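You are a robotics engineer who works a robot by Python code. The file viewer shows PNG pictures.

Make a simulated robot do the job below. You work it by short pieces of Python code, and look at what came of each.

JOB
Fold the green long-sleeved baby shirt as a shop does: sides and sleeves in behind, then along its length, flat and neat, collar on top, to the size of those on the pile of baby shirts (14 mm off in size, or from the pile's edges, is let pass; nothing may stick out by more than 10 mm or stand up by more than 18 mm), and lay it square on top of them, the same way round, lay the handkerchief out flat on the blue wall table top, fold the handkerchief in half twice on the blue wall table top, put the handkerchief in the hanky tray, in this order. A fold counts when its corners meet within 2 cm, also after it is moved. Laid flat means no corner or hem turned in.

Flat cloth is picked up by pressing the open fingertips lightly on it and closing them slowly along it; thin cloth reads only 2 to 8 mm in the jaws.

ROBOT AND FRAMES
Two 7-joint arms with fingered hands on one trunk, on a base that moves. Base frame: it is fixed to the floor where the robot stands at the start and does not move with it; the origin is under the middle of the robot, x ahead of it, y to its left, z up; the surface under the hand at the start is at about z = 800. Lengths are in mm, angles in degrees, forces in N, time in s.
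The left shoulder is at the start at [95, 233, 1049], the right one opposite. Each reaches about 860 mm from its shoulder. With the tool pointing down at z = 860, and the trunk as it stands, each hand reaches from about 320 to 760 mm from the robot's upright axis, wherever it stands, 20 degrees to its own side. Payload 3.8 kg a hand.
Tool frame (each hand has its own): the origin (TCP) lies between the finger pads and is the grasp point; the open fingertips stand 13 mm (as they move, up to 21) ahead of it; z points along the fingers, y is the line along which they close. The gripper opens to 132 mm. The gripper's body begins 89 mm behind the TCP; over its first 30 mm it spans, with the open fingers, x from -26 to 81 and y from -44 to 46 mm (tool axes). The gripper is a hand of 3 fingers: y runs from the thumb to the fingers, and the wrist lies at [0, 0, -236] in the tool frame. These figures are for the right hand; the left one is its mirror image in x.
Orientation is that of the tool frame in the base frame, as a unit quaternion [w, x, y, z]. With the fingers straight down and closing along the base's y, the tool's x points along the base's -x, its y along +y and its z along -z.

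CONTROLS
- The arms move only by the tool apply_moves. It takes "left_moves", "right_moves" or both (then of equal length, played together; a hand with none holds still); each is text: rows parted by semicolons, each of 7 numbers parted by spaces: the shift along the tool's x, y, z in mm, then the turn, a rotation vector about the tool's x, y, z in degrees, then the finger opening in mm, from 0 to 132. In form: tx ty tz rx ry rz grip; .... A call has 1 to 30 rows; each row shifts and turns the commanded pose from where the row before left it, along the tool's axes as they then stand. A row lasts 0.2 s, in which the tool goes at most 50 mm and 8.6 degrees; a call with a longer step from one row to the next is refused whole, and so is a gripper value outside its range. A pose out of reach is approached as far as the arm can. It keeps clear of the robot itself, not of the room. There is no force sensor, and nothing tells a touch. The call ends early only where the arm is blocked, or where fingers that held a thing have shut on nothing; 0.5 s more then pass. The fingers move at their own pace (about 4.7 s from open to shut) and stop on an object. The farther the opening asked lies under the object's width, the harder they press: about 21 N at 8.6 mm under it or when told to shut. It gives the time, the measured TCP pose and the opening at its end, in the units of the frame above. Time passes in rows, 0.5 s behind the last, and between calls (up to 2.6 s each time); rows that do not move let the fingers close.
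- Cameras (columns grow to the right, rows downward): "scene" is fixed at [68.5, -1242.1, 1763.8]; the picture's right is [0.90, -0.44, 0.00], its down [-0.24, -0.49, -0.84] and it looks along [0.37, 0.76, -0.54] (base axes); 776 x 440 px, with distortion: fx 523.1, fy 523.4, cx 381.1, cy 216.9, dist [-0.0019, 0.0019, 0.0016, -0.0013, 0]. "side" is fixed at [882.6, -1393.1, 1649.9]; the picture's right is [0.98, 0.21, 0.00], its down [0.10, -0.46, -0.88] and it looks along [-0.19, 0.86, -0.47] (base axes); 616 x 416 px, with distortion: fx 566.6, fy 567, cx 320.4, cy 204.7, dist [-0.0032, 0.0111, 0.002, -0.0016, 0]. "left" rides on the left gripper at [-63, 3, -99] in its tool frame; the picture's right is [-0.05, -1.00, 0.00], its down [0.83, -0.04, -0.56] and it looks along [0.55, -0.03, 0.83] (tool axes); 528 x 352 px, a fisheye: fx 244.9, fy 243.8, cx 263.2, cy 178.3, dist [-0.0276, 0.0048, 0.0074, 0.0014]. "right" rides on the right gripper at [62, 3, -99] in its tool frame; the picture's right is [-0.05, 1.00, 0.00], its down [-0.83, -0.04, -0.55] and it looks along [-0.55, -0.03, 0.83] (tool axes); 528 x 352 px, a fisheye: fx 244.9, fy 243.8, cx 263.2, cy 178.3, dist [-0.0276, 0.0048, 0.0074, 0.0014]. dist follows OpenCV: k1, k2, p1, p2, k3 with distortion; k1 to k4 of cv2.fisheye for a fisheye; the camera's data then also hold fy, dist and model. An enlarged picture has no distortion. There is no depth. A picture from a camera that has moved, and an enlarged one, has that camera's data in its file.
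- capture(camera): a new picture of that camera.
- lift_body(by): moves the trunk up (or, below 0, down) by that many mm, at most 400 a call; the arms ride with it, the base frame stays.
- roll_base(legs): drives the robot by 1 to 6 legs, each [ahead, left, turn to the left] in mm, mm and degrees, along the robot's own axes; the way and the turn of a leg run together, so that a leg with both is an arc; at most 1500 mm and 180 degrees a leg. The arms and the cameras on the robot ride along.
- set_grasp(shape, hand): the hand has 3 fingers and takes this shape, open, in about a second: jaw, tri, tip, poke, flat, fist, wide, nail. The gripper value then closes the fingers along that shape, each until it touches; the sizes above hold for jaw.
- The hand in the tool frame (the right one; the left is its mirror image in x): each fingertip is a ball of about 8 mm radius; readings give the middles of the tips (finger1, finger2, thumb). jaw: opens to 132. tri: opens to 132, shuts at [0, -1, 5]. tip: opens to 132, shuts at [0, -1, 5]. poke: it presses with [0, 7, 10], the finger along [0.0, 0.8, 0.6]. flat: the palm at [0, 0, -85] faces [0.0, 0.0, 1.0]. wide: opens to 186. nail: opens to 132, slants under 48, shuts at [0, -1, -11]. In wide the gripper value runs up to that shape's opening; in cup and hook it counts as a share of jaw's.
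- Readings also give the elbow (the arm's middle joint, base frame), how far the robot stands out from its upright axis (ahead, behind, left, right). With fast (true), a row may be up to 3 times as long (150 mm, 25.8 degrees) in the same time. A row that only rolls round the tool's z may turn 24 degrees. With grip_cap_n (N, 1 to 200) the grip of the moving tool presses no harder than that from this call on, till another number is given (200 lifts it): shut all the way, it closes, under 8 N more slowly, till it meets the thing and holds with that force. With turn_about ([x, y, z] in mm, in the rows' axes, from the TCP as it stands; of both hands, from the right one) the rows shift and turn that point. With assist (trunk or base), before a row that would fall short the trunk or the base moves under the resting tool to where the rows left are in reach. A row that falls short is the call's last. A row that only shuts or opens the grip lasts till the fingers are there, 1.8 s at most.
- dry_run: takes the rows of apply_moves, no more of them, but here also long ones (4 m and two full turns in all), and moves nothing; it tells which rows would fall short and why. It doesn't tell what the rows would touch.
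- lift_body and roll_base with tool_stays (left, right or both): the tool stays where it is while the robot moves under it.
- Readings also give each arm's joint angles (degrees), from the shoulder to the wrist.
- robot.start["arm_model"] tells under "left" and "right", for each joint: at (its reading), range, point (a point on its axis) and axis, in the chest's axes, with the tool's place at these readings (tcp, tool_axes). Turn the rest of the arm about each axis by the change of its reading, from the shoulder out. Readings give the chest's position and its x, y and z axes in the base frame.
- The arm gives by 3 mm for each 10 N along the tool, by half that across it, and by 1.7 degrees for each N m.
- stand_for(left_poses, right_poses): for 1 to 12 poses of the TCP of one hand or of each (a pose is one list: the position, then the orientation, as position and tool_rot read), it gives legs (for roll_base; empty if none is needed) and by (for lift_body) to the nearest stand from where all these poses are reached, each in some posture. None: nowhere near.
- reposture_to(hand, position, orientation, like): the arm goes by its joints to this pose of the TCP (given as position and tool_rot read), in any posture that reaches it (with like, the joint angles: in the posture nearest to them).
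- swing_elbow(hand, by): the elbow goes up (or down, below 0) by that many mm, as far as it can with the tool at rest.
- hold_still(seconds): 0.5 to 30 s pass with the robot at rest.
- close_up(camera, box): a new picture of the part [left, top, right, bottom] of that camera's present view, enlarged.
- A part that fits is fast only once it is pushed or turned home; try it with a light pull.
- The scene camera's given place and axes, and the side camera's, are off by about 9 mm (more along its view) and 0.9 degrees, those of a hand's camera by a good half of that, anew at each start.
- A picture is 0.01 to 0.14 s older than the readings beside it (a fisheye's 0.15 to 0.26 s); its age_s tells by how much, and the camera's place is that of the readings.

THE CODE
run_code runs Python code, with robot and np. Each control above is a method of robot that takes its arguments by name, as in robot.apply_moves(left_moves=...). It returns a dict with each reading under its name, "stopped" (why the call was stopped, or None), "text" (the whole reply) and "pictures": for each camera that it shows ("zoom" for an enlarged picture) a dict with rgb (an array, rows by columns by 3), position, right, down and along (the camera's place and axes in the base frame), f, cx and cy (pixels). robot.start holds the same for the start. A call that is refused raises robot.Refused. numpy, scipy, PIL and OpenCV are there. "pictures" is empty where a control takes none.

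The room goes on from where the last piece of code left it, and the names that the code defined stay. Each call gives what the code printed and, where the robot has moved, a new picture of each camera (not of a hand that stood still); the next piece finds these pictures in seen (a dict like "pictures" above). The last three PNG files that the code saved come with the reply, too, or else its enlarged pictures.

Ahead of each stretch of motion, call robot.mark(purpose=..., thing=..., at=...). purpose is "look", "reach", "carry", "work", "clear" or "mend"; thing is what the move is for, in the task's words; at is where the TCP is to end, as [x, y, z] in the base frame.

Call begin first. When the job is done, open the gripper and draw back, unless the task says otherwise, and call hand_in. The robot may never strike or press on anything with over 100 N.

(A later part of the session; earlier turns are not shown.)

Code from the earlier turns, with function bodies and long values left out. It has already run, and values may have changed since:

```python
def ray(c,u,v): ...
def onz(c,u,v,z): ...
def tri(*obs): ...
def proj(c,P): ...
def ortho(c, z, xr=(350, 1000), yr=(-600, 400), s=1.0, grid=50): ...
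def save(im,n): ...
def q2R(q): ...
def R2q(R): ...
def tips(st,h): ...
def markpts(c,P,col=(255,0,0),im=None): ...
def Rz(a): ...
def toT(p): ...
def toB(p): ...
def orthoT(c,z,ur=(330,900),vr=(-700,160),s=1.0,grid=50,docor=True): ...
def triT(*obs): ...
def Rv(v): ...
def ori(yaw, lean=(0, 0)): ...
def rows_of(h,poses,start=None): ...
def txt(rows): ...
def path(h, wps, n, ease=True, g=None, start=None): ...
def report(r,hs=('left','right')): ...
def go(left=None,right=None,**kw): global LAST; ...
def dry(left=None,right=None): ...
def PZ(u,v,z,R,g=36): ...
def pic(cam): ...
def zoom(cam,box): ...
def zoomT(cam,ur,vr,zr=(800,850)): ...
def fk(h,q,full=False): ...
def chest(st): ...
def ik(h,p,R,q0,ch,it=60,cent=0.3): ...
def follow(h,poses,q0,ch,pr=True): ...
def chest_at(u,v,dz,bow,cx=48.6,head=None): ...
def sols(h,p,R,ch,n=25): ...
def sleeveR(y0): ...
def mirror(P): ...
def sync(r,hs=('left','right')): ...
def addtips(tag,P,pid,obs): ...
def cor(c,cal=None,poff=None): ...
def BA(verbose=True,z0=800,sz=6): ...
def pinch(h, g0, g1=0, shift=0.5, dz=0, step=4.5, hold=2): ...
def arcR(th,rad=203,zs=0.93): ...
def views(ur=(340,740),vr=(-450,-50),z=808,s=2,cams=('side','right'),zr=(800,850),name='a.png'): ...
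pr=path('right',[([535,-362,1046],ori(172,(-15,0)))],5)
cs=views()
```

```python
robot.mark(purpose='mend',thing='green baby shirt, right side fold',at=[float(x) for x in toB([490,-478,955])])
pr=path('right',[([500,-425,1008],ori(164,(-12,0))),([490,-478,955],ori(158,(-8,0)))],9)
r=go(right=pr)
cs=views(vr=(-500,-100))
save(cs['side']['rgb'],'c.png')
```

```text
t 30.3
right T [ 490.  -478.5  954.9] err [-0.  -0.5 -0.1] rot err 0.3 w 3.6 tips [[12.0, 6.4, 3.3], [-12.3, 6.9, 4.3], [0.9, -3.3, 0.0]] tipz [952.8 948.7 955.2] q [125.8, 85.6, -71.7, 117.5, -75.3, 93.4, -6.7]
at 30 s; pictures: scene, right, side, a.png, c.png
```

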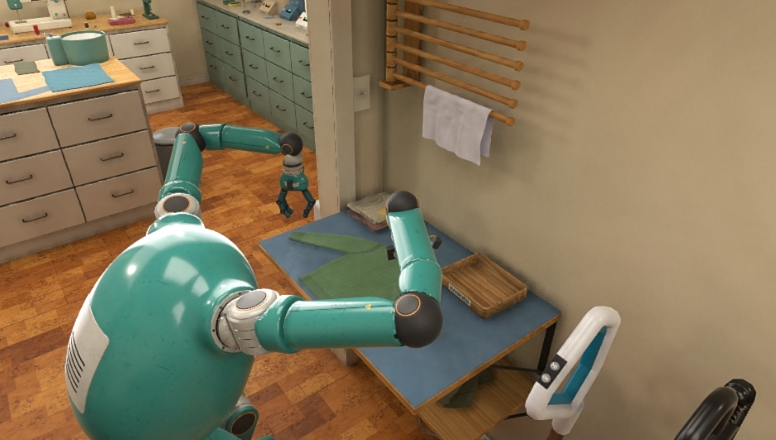

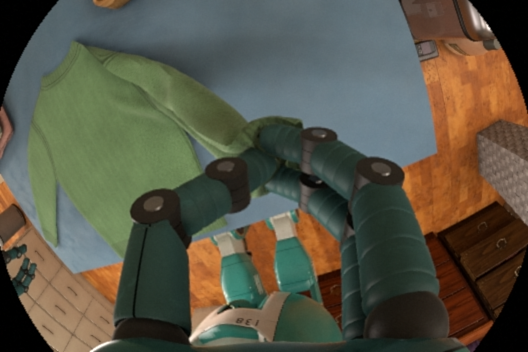

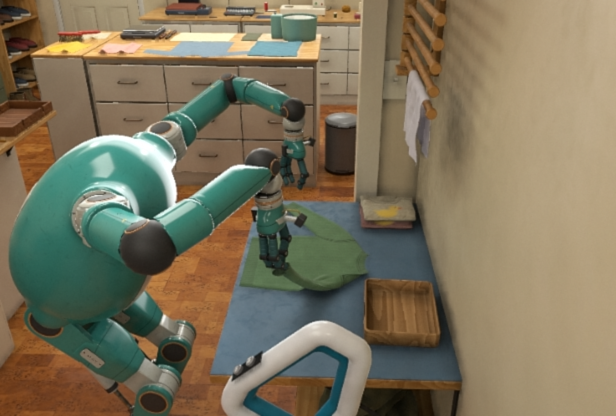

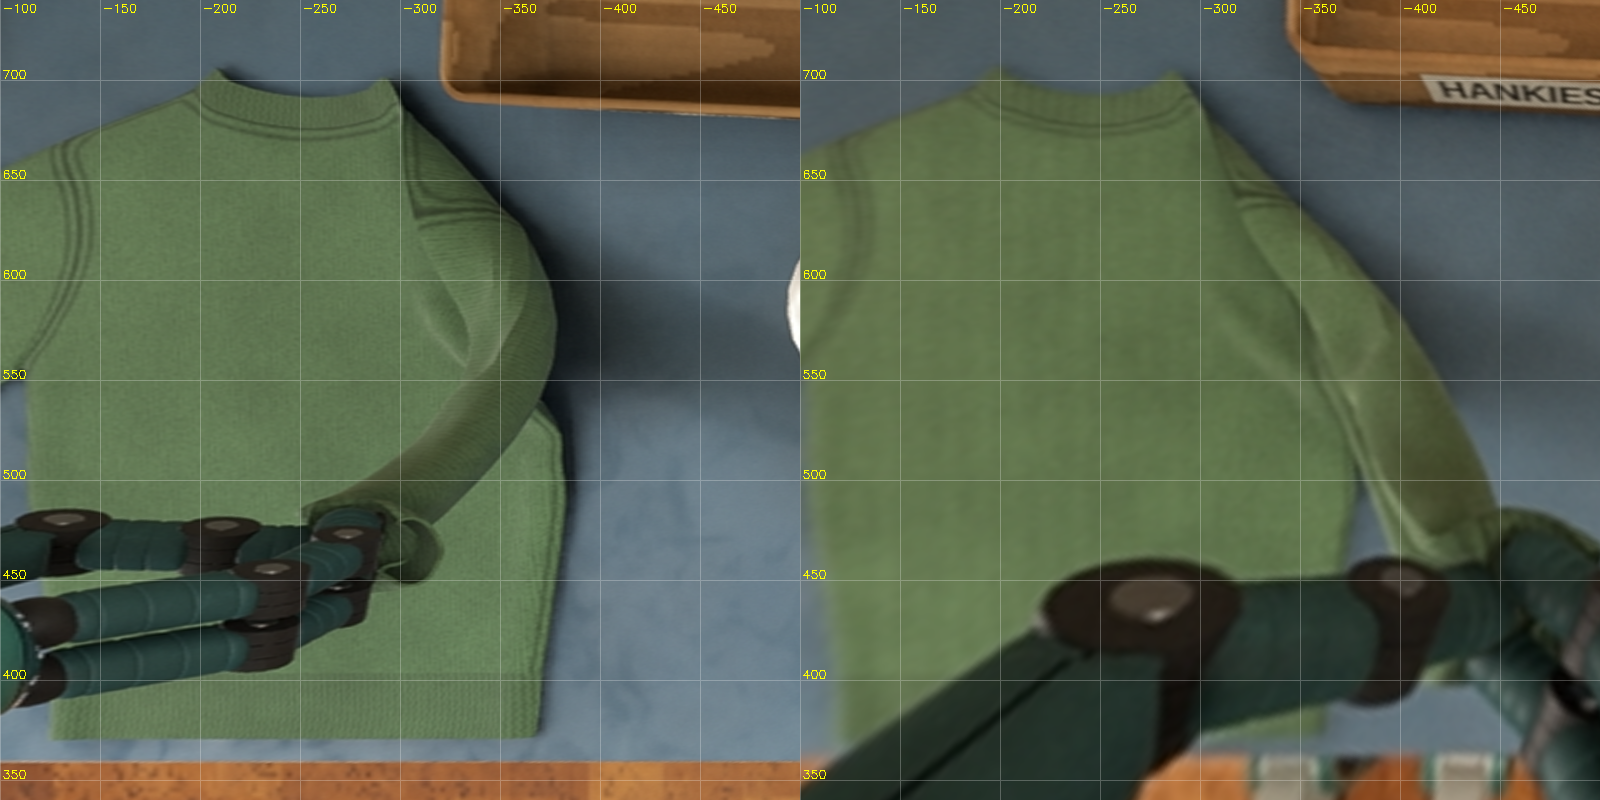

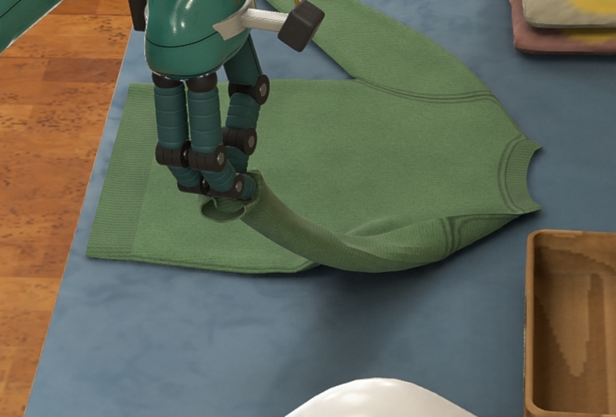

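```python
robot.mark(purpose='mend',thing='green baby shirt, right sleeve',at=[float(x) for x in toB([492,-540,850])])
pr=path('right',[([497,-520,905],ori(147,(-3,0))),([494,-541,850],ori(138.5))],9)
r=go(right=pr)
cs=views(vr=(-560,-160))
save(cs['side']['rgb'],'c.png')
```

```text
t 32.7
right T [ 493.5 -541.4  850. ] err [-0.5 -0.4  0. ] rot err 0.2 w 3.6 tips [[12.4, 5.9, 4.5], [-12.3, 5.7, 4.1], [0.9, -3.3, 0.0]] tipz [845.5 845.9 850. ] q [112.1, 89.8, -77.1, 113.8, -79.6, 85.3, 0.9]
at 33 s; pictures: scene, right, side, a.png, c.png
```

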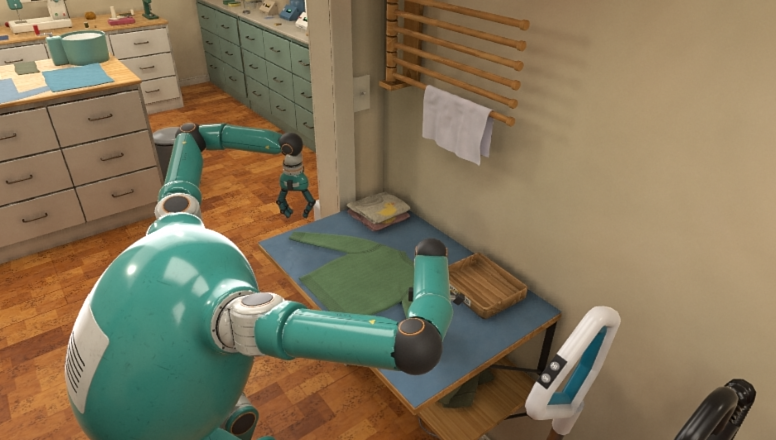

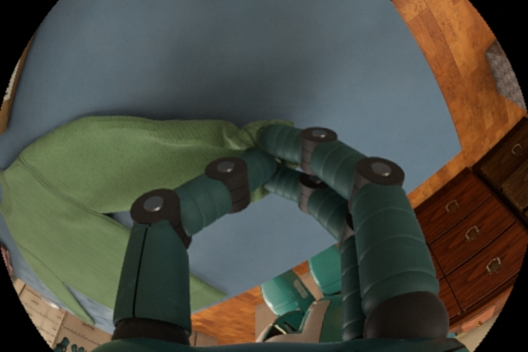

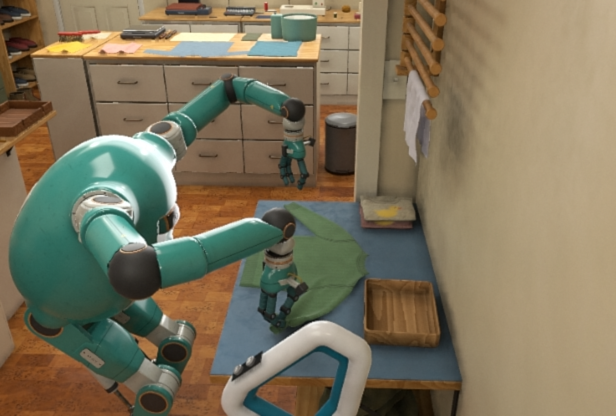

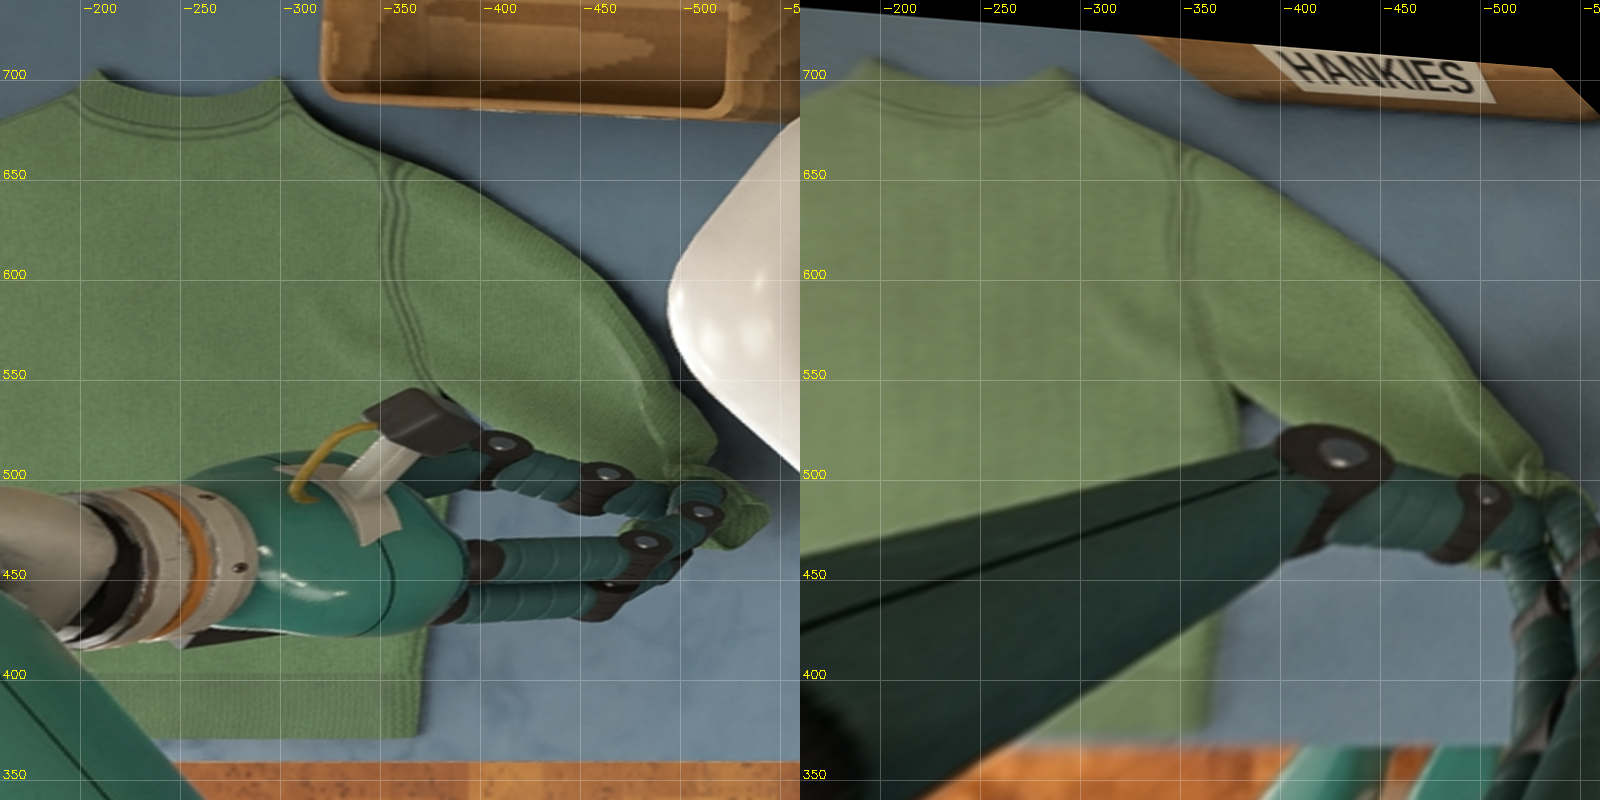

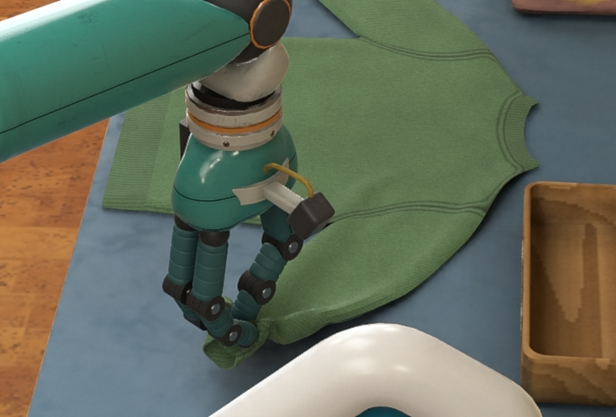

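```python
robot.mark(purpose='work',thing='green baby shirt, right side and sleeve',at=[float(x) for x in toB([525,-190,872])])
pr=path('right',[([510,-490,880],ori(155)),([528,-400,888],ori(180)),([532,-300,882],ori(200)),([528,-190,872],ori(208))],18)
r=go(right=pr)
cs=views()
save(cs['side']['rgb'],'c.png')
```

```text
t 36.8
right T [ 527.7 -190.1  871.4] err [-0.3 -0.1 -0.6] rot err 0.3 w 1.2 tips [[12.1, 4.8, 3.9], [-12.6, 6.8, 4.3], [-0.6, -1.7, 1.1]] tipz [867.5 867.  870.3] q [126.2, 32.6, -76.7, 82.3, -81.4, 91.1, -40.7]
at 37 s; pictures: scene, right, side, a.png, c.png
```

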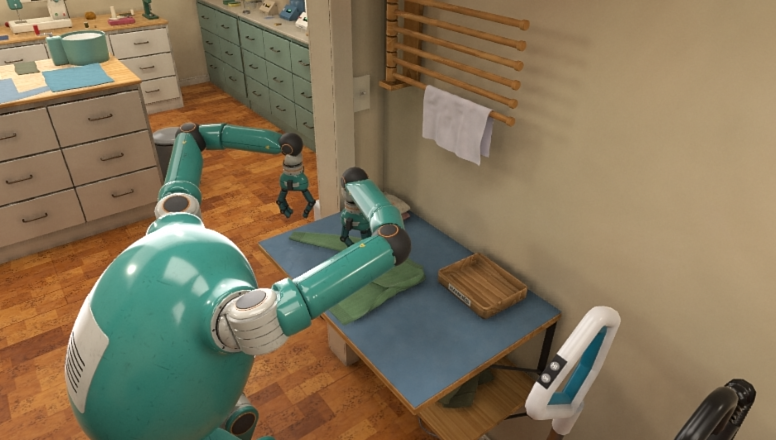

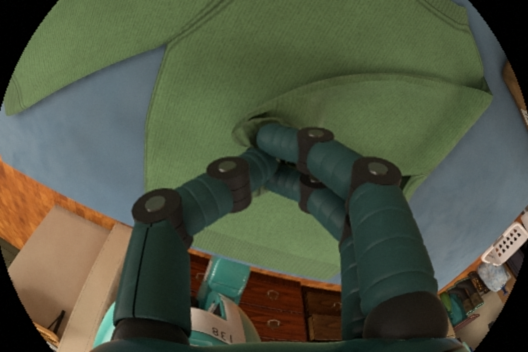

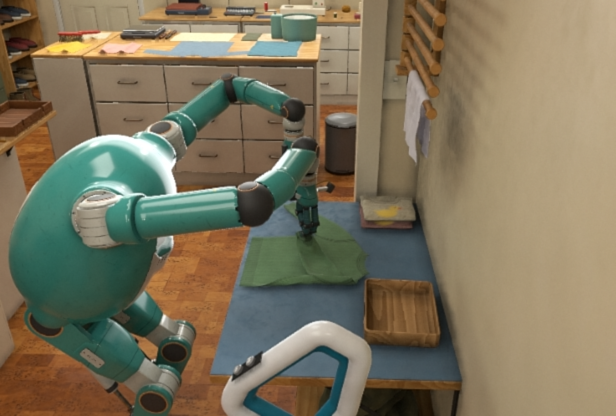

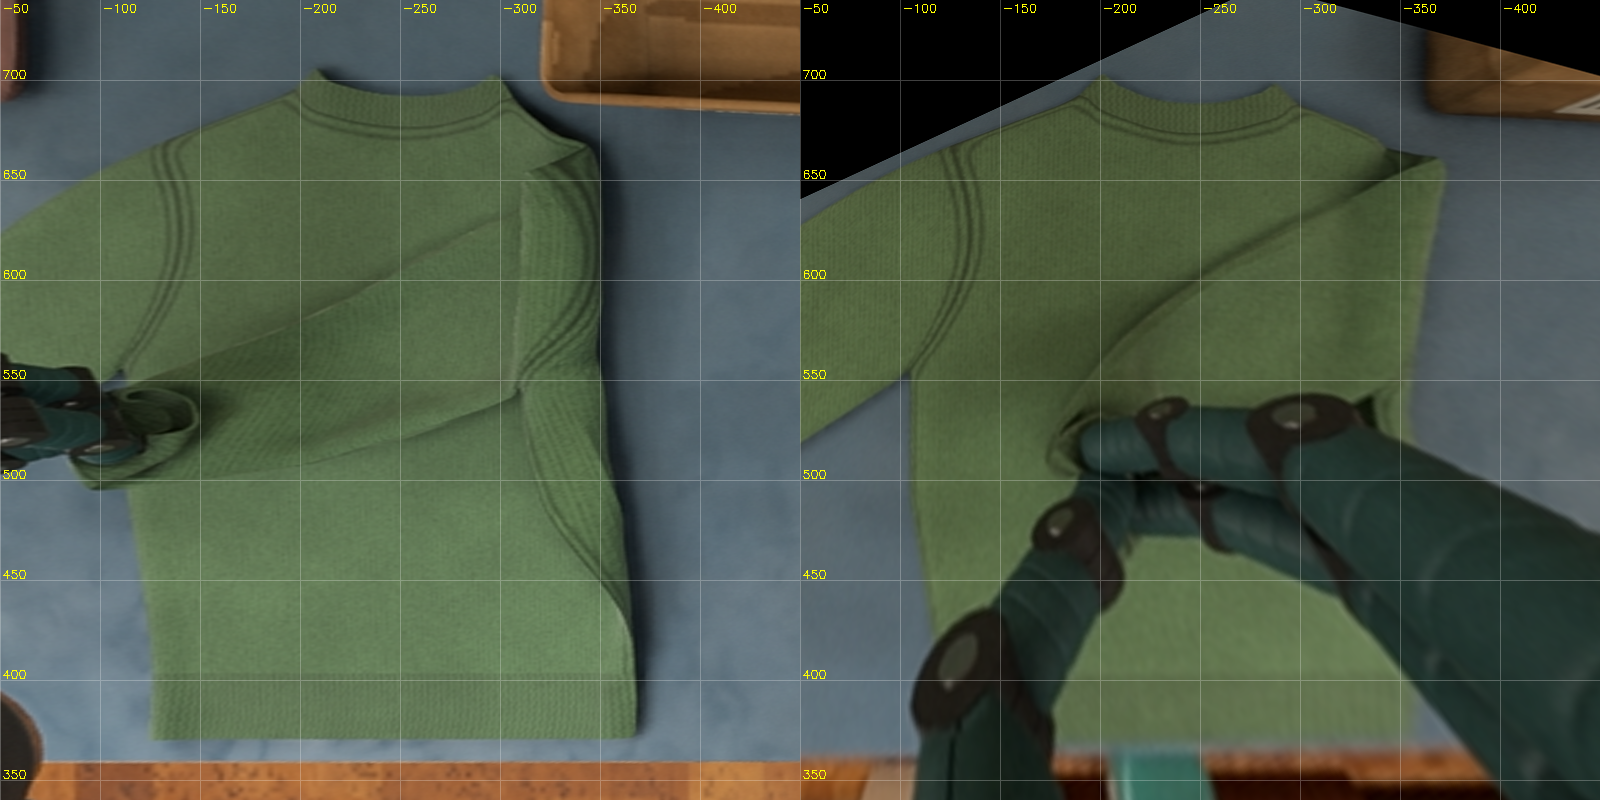

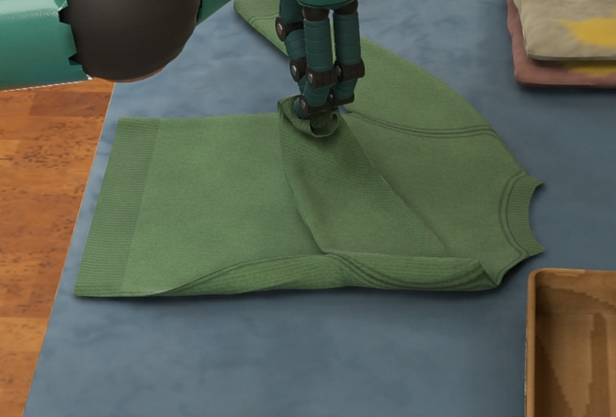

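```python
robot.mark(purpose='work',thing='green baby shirt, right side and sleeve',at=[float(x) for x in toB([524,-124,866])])
r=go(right=path('right',[([524,-124,866],ori(208))],6))
cs=views()
save(cs['side']['rgb'],'c.png')
```

```text
t 38.4
right T [ 524.2 -125.2  866.3] err [ 0.2 -1.2  0.3] rot err 0.2 w 1.2 tips [[12.1, 4.8, 3.9], [-12.6, 6.8, 4.3], [-0.6, -1.7, 1.1]] tipz [862.4 862.  865.2] q [128.3, 21.0, -77.1, 69.9, -82.0, 91.0, -41.3]
at 39 s; pictures: scene, right, side, a.png, c.png
```

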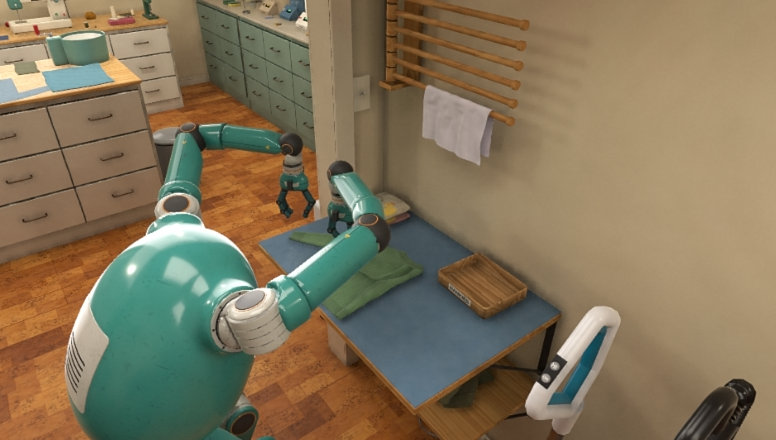

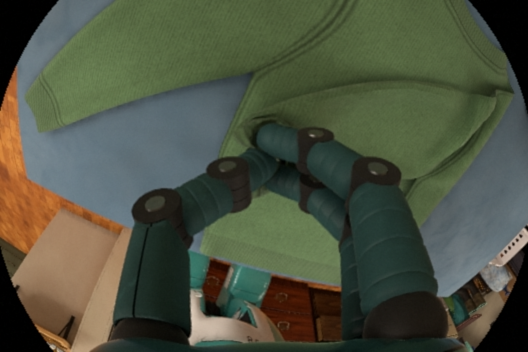

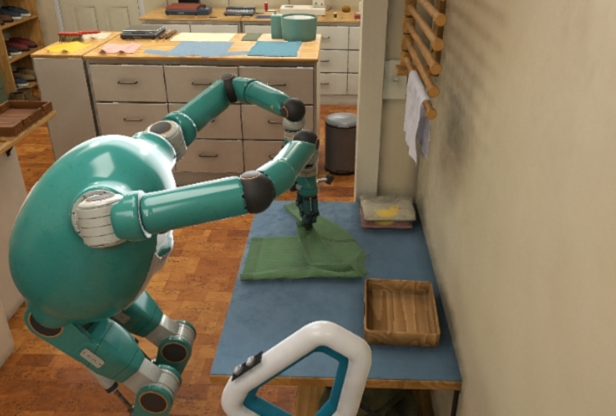

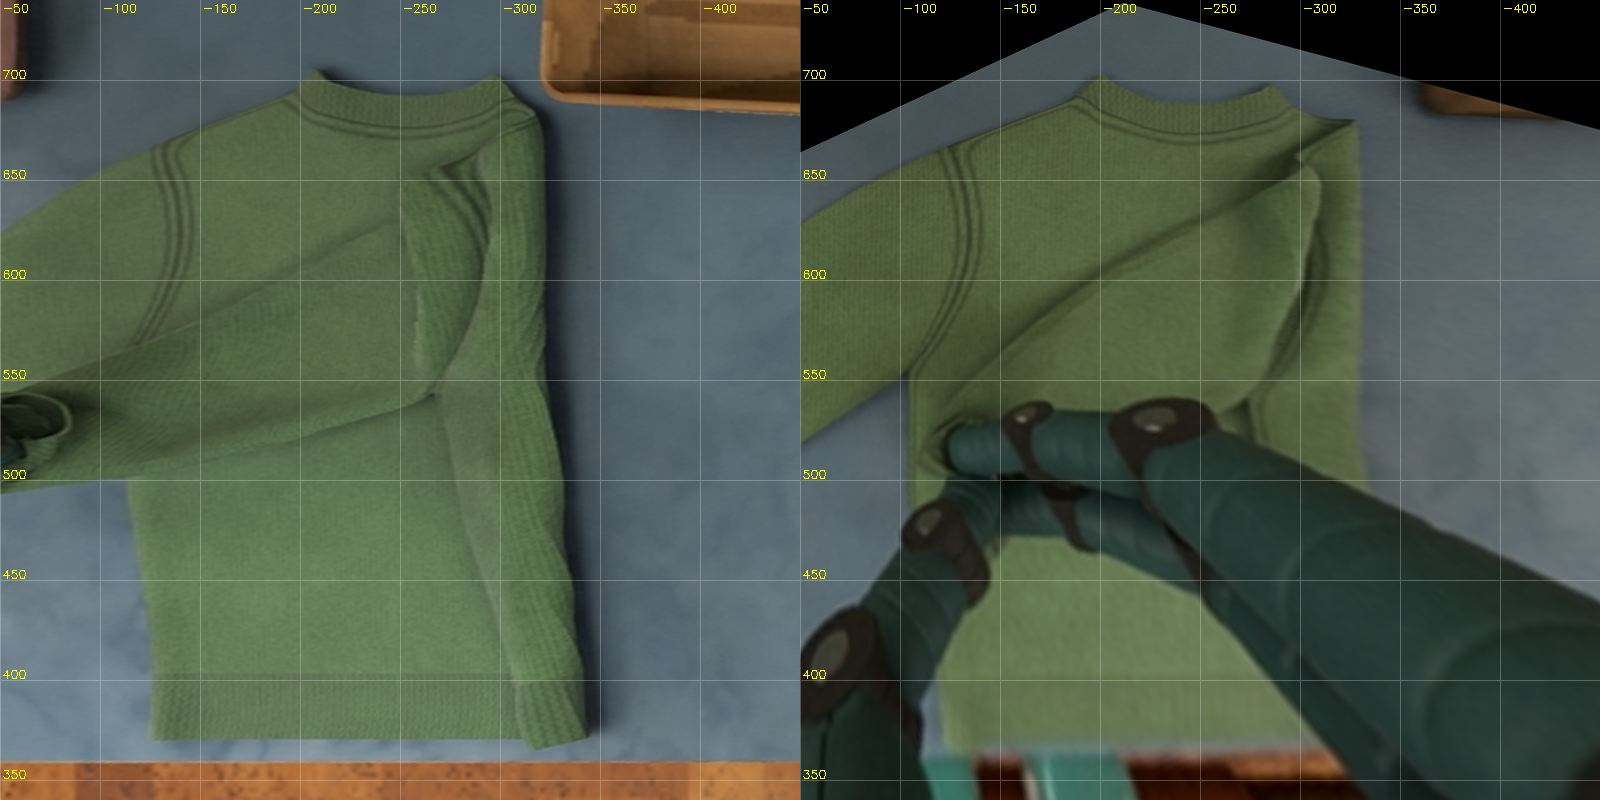

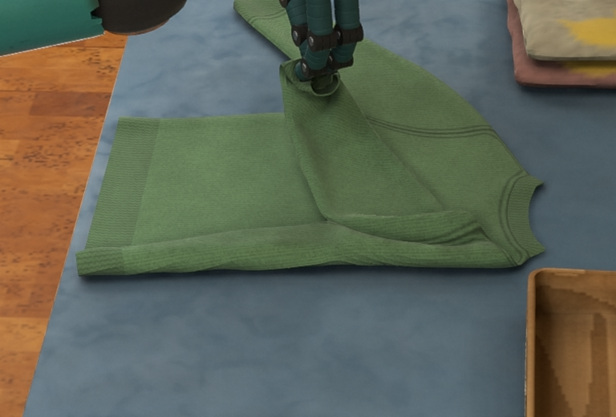

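```python
robot.mark(purpose='work',thing='green baby shirt, right side',at=[float(x) for x in toB([590,-122,862])])
r=go(right=path('right',[([590,-122,862],ori(195))],6))
cs=views()
save(cs['side']['rgb'],'c.png')
```

```text
t 40.1
right T [ 589.4 -122.7  861.2] err [-0.6 -0.7 -0.8] rot err 0.2 w 1.2 tips [[12.1, 4.8, 3.9], [-12.6, 6.8, 4.3], [-0.6, -1.7, 1.1]] tipz [857.3 856.9 860.1] q [129.1, 13.2, -78.3, 45.7, -82.7, 91.9, -45.0]
at 40 s; pictures: scene, right, side, a.png, c.png
```

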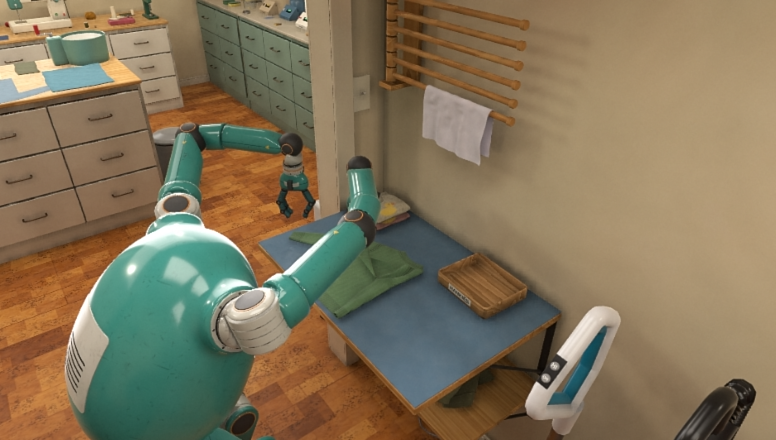

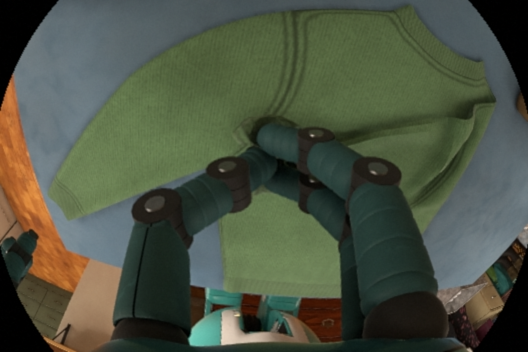

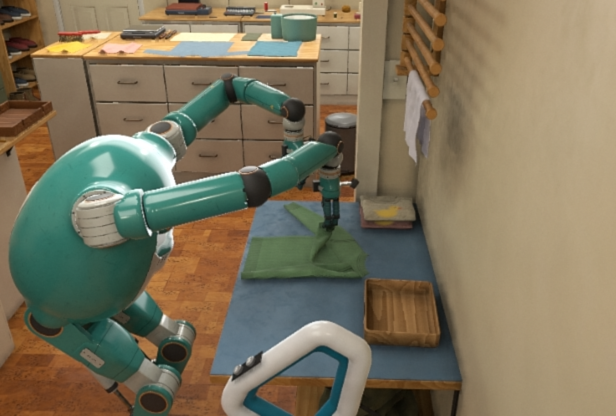

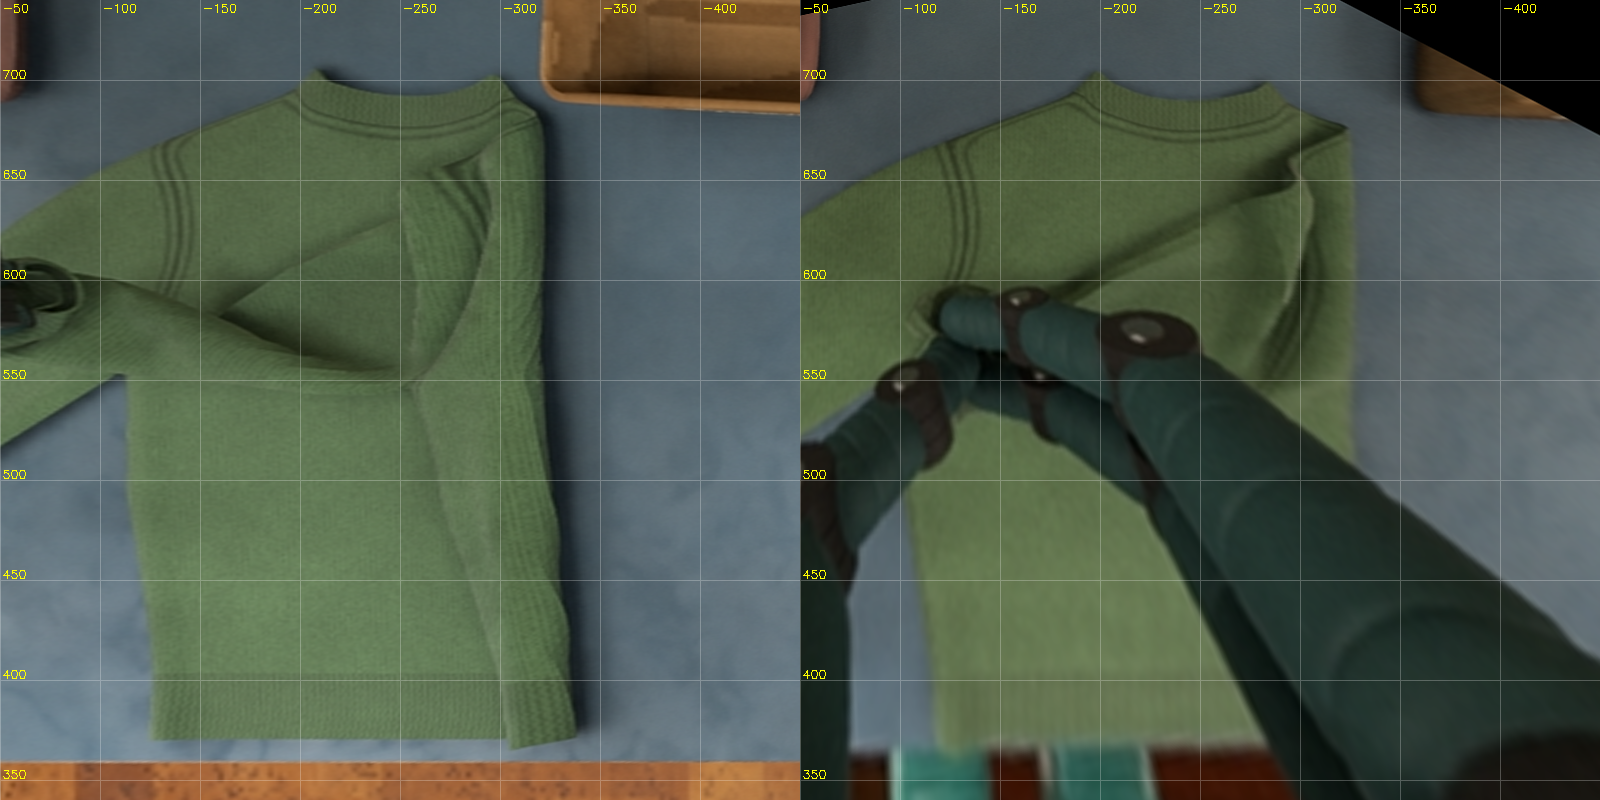

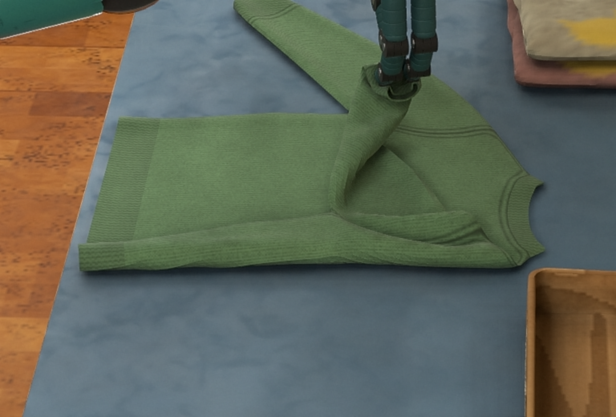

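```python
robot.mark(purpose='work',thing='green baby shirt, right sleeve',at=[float(x) for x in toB([420,-270,832])])
pr=path('right',[([520,-134,875],ori(198)),([472,-165,898],ori(170)),([440,-220,890],ori(130)),([422,-268,845],ori(97))],18)
r=go(right=pr)
cs=views()
save(cs['side']['rgb'],'c.png')
```

```text
t 44.0
right T [ 422.5 -269.   844.7] err [ 0.5 -1.  -0.3] rot err 0.2 w 1.0 tips [[11.0, 5.8, 3.7], [-12.1, 4.8, 3.9], [0.9, -3.0, 1.2]] tipz [841.  840.8 843.5] q [128.0, 49.7, -84.2, 117.4, -79.3, 80.9, 87.0]
at 44 s; pictures: scene, right, side, a.png, c.png
```

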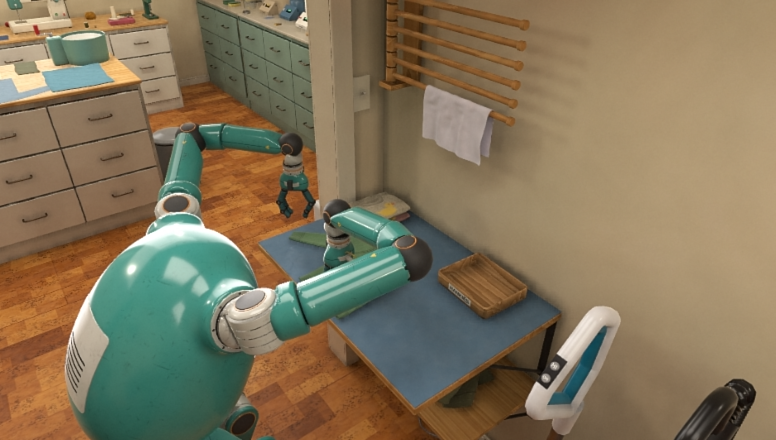

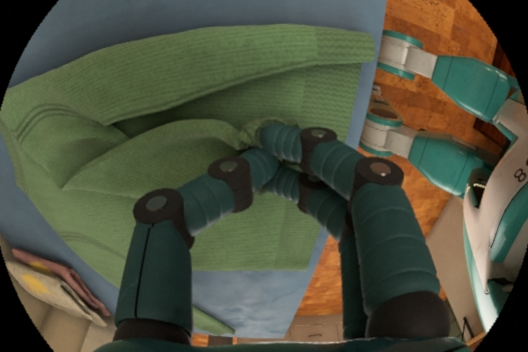

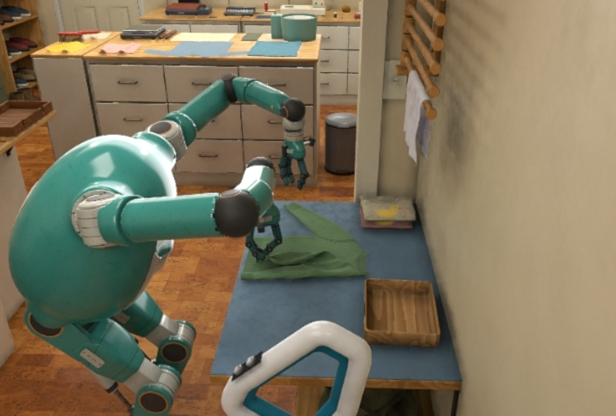

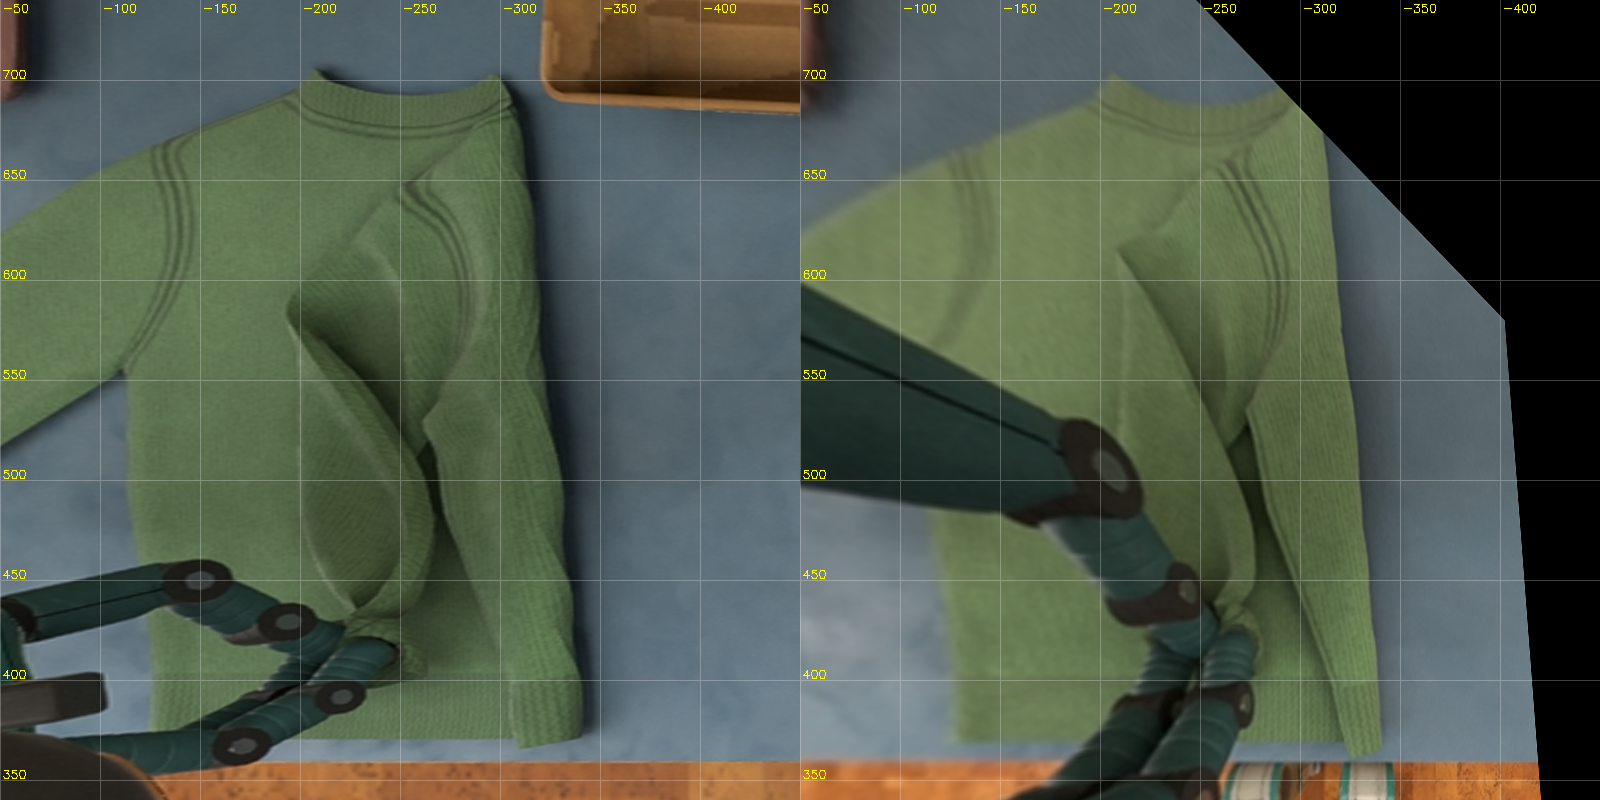

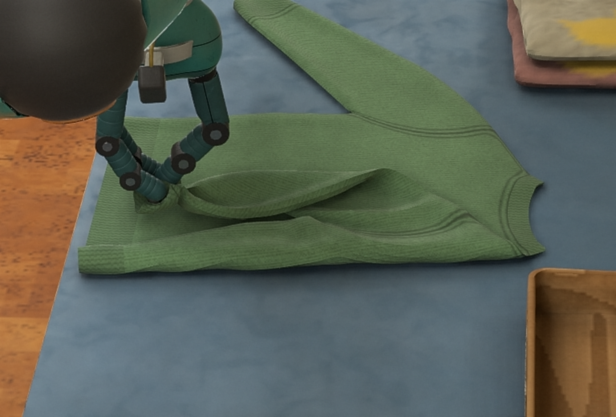

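```python
robot.mark(purpose='work',thing='green baby shirt, right sleeve',at=[float(x) for x in toB([428,-284,826])])
pr=path('right',[([428,-284,826],ori(95))],4)
p,R,_=pr[-1]
pr+=[(p,R,g) for g in (8,14,20,26)]
r=go(right=pr)
robot.mark(purpose='clear',thing='green baby shirt, right cuff',at=[float(x) for x in toB([415,-320,870])])
r=go(right=path('right',[([427,-286,848],ori(95)),([410,-330,872],ori(95))],6,g=26))
cs=views()
save(cs['side']['rgb'],'c.png')
```

```text
t 46.8
right T [ 428.  -285.   826.2] err [ 0.  -1.   0.2] rot err 0.1 w 25.2 tips [[11.7, 21.8, 5.6], [-11.9, 21.5, 4.9], [0.9, -22.2, 3.6]] tipz [820.6 821.3 822.6] q [125.7, 51.9, -85.5, 118.6, -81.8, 79.6, 87.6]
t 48.5
right T [ 410.3 -331.3  872.3] err [ 0.3 -1.3  0.3] rot err 0.1 w 25.4 tips [[11.7, 21.8, 5.6], [-11.9, 21.5, 4.9], [0.9, -22.2, 3.6]] tipz [866.7 867.4 868.7] q [129.3, 62.4, -82.4, 125.9, -75.5, 82.6, 85.3]
at 48 s; pictures: scene, right, side, a.png, c.png
```

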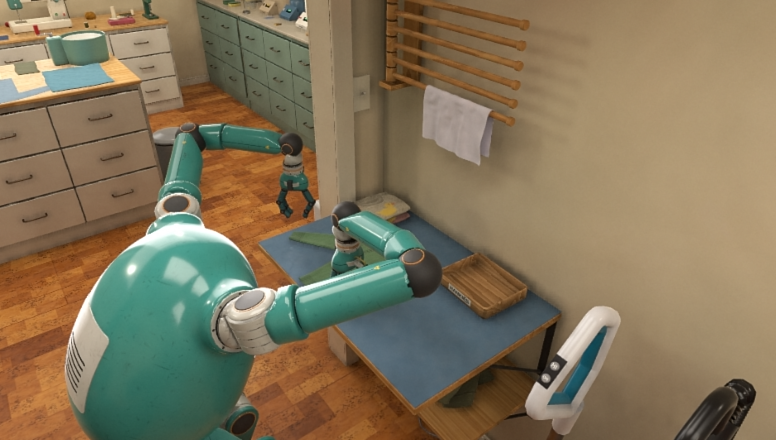

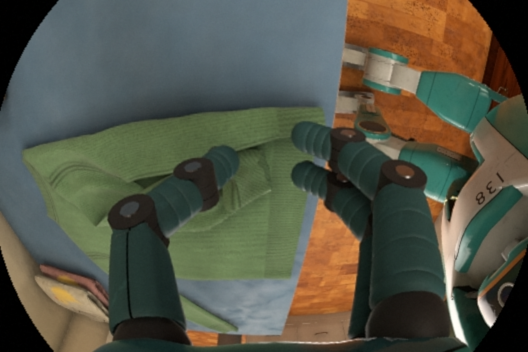

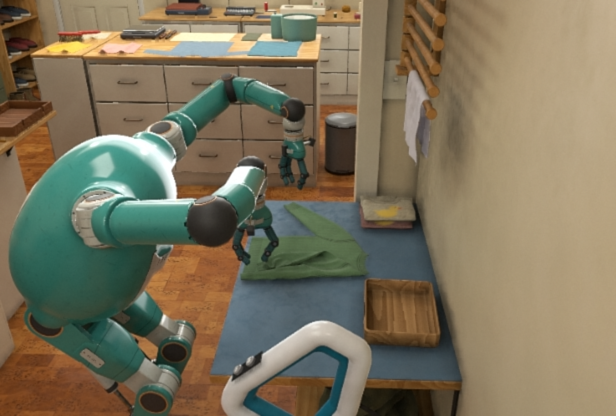

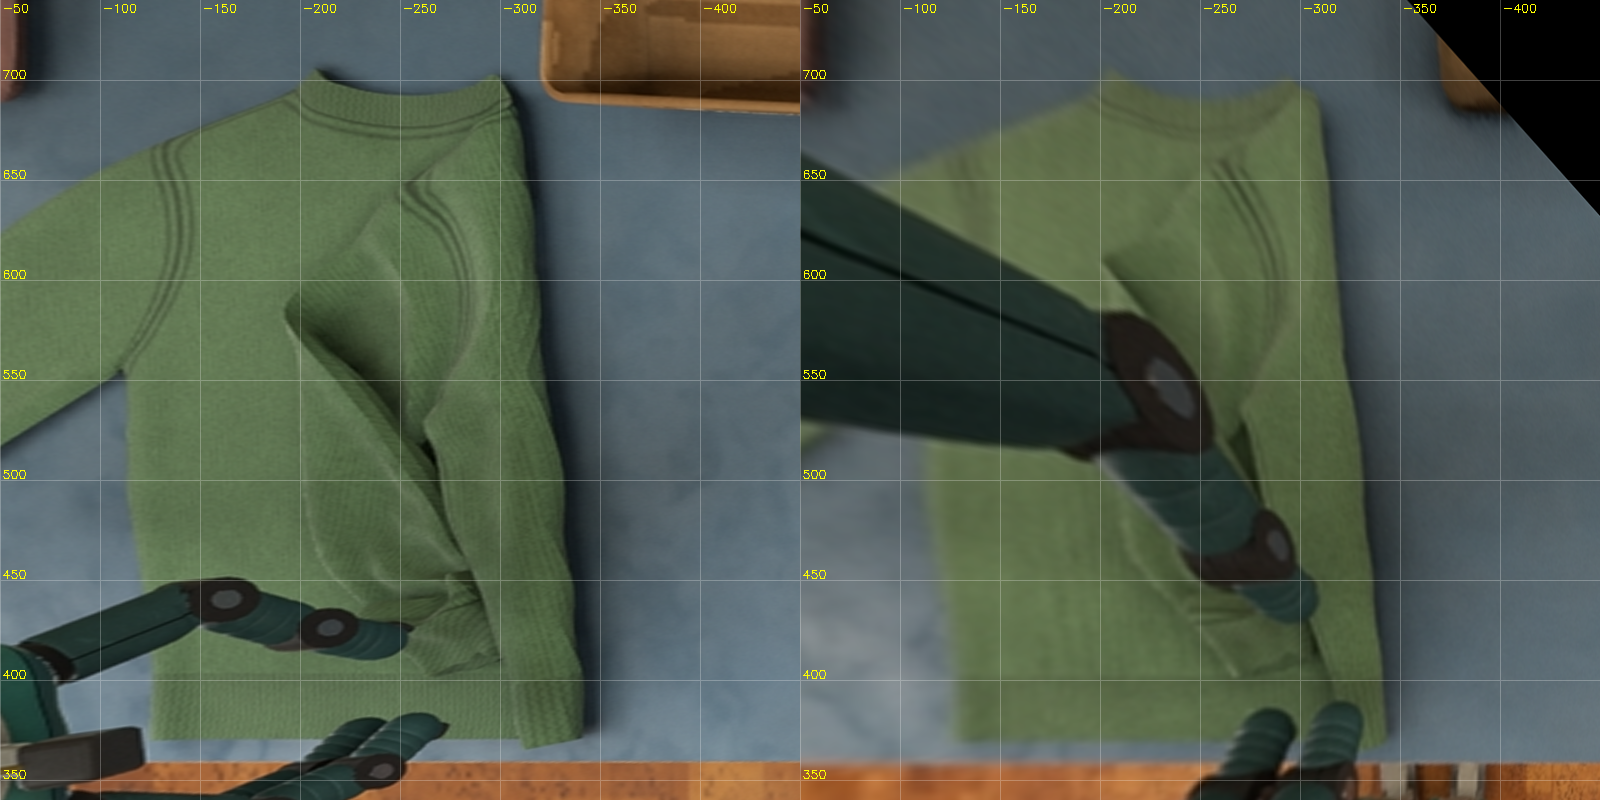

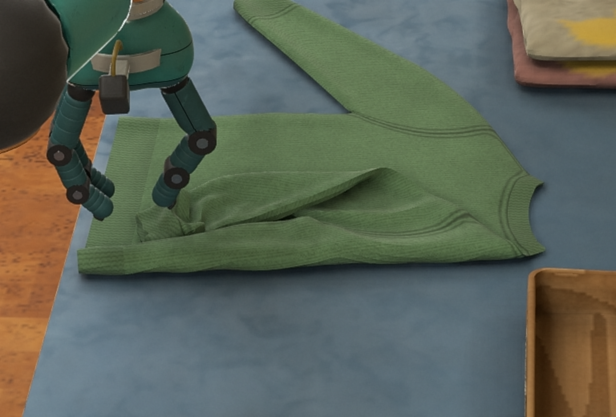

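```python
a=zoomT('side',(350,440),(-360,-270),(800,830)); b=zoom('right',[255,85,355,185]); c=zoomT('scene',(350,440),(-360,-270),(800,830))
save(a['rgb'],'a.png');save(b['rgb'],'b.png');save(c['rgb'],'c.png')
```

```text
at 48 s; pictures: a.png, b.png, c.png
```

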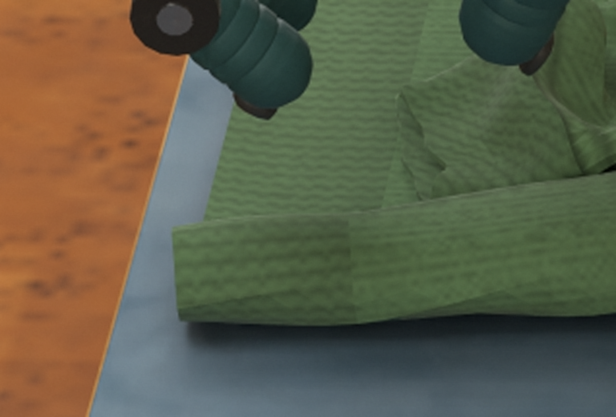

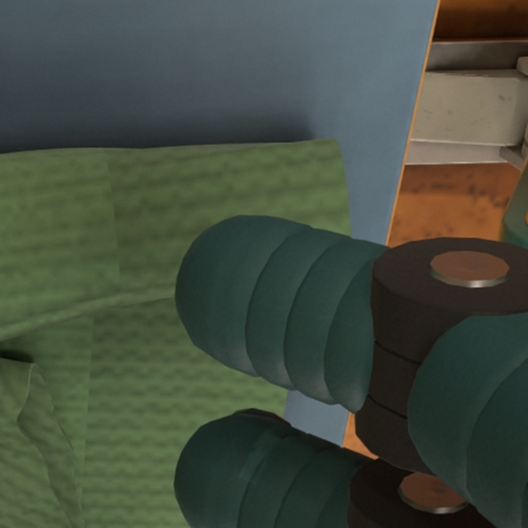

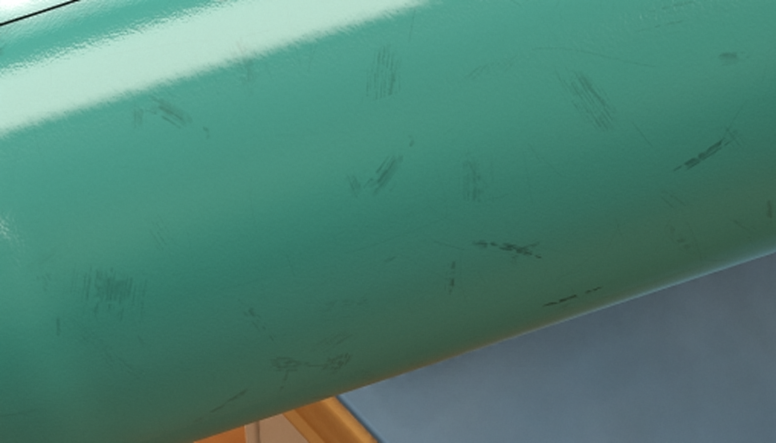

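```python
print('edge at band line',triT((a,350,213),(b,120,292)))
print('cuff corner',triT((a,432,199),(b,33,363)))
for z in (806,810,814,818): print(z,toT(onz(cor(a),180,321,z)),toT(onz(cor(b),337,140,z)), toT(onz(cor(a),173,229,z)))
```

```text
edge at band line (array([ 400.2, -323.1,  819.9]), [1.2, 1.2])
cuff corner (array([ 412.6, -306.5,  811.7]), [1.6, 1.6])
806 [ 371.4 -339.2  806. ] [ 367.9 -342.3  806. ] [ 365.5 -309.7  806. ]
810 [ 372.5 -344.8  810. ] [ 368.9 -343.5  810. ] [ 366.6 -315.4  810. ]
814 [ 373.6 -350.4  814. ] [ 370.  -344.7  814. ] [ 367.7 -321.2  814. ]
818 [ 374.7 -356.   818. ] [ 371.1 -345.9  818. ] [ 368.8 -326.9  818. ]
at 48 s; pictures: none, as the robot has not moved
```

```python
robot.mark(purpose='reach',thing='green baby shirt, right hem corner',at=[float(x) for x in toB([386,-334,821])])
pr=path('right',[([390,-334,858],ori(165)),([386,-334,840],ori(180)),([386,-334,821.5],ori(180))],14,g=36)
r=go(right=pr)
a=zoomT('side',(340,450),(-380,-270),(800,850)); b=zoom('right',[190,80,350,240])
```

```text
t 51.6
right T [ 385.8 -335.4  821.3] err [-0.2 -1.4 -0.2] rot err 0.2 w 35.0 tips [[12.4, 26.1, 6.2], [-11.1, 26.0, 6.6], [0.2, -28.0, 4.2]] tipz [815.2 814.7 817.1] q [119.6, 61.1, -80.1, 132.2, -84.7, 82.5, 7.0]
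at 52 s; pictures: scene, right, side, 130_zoom.png, 131_zoom.png
```

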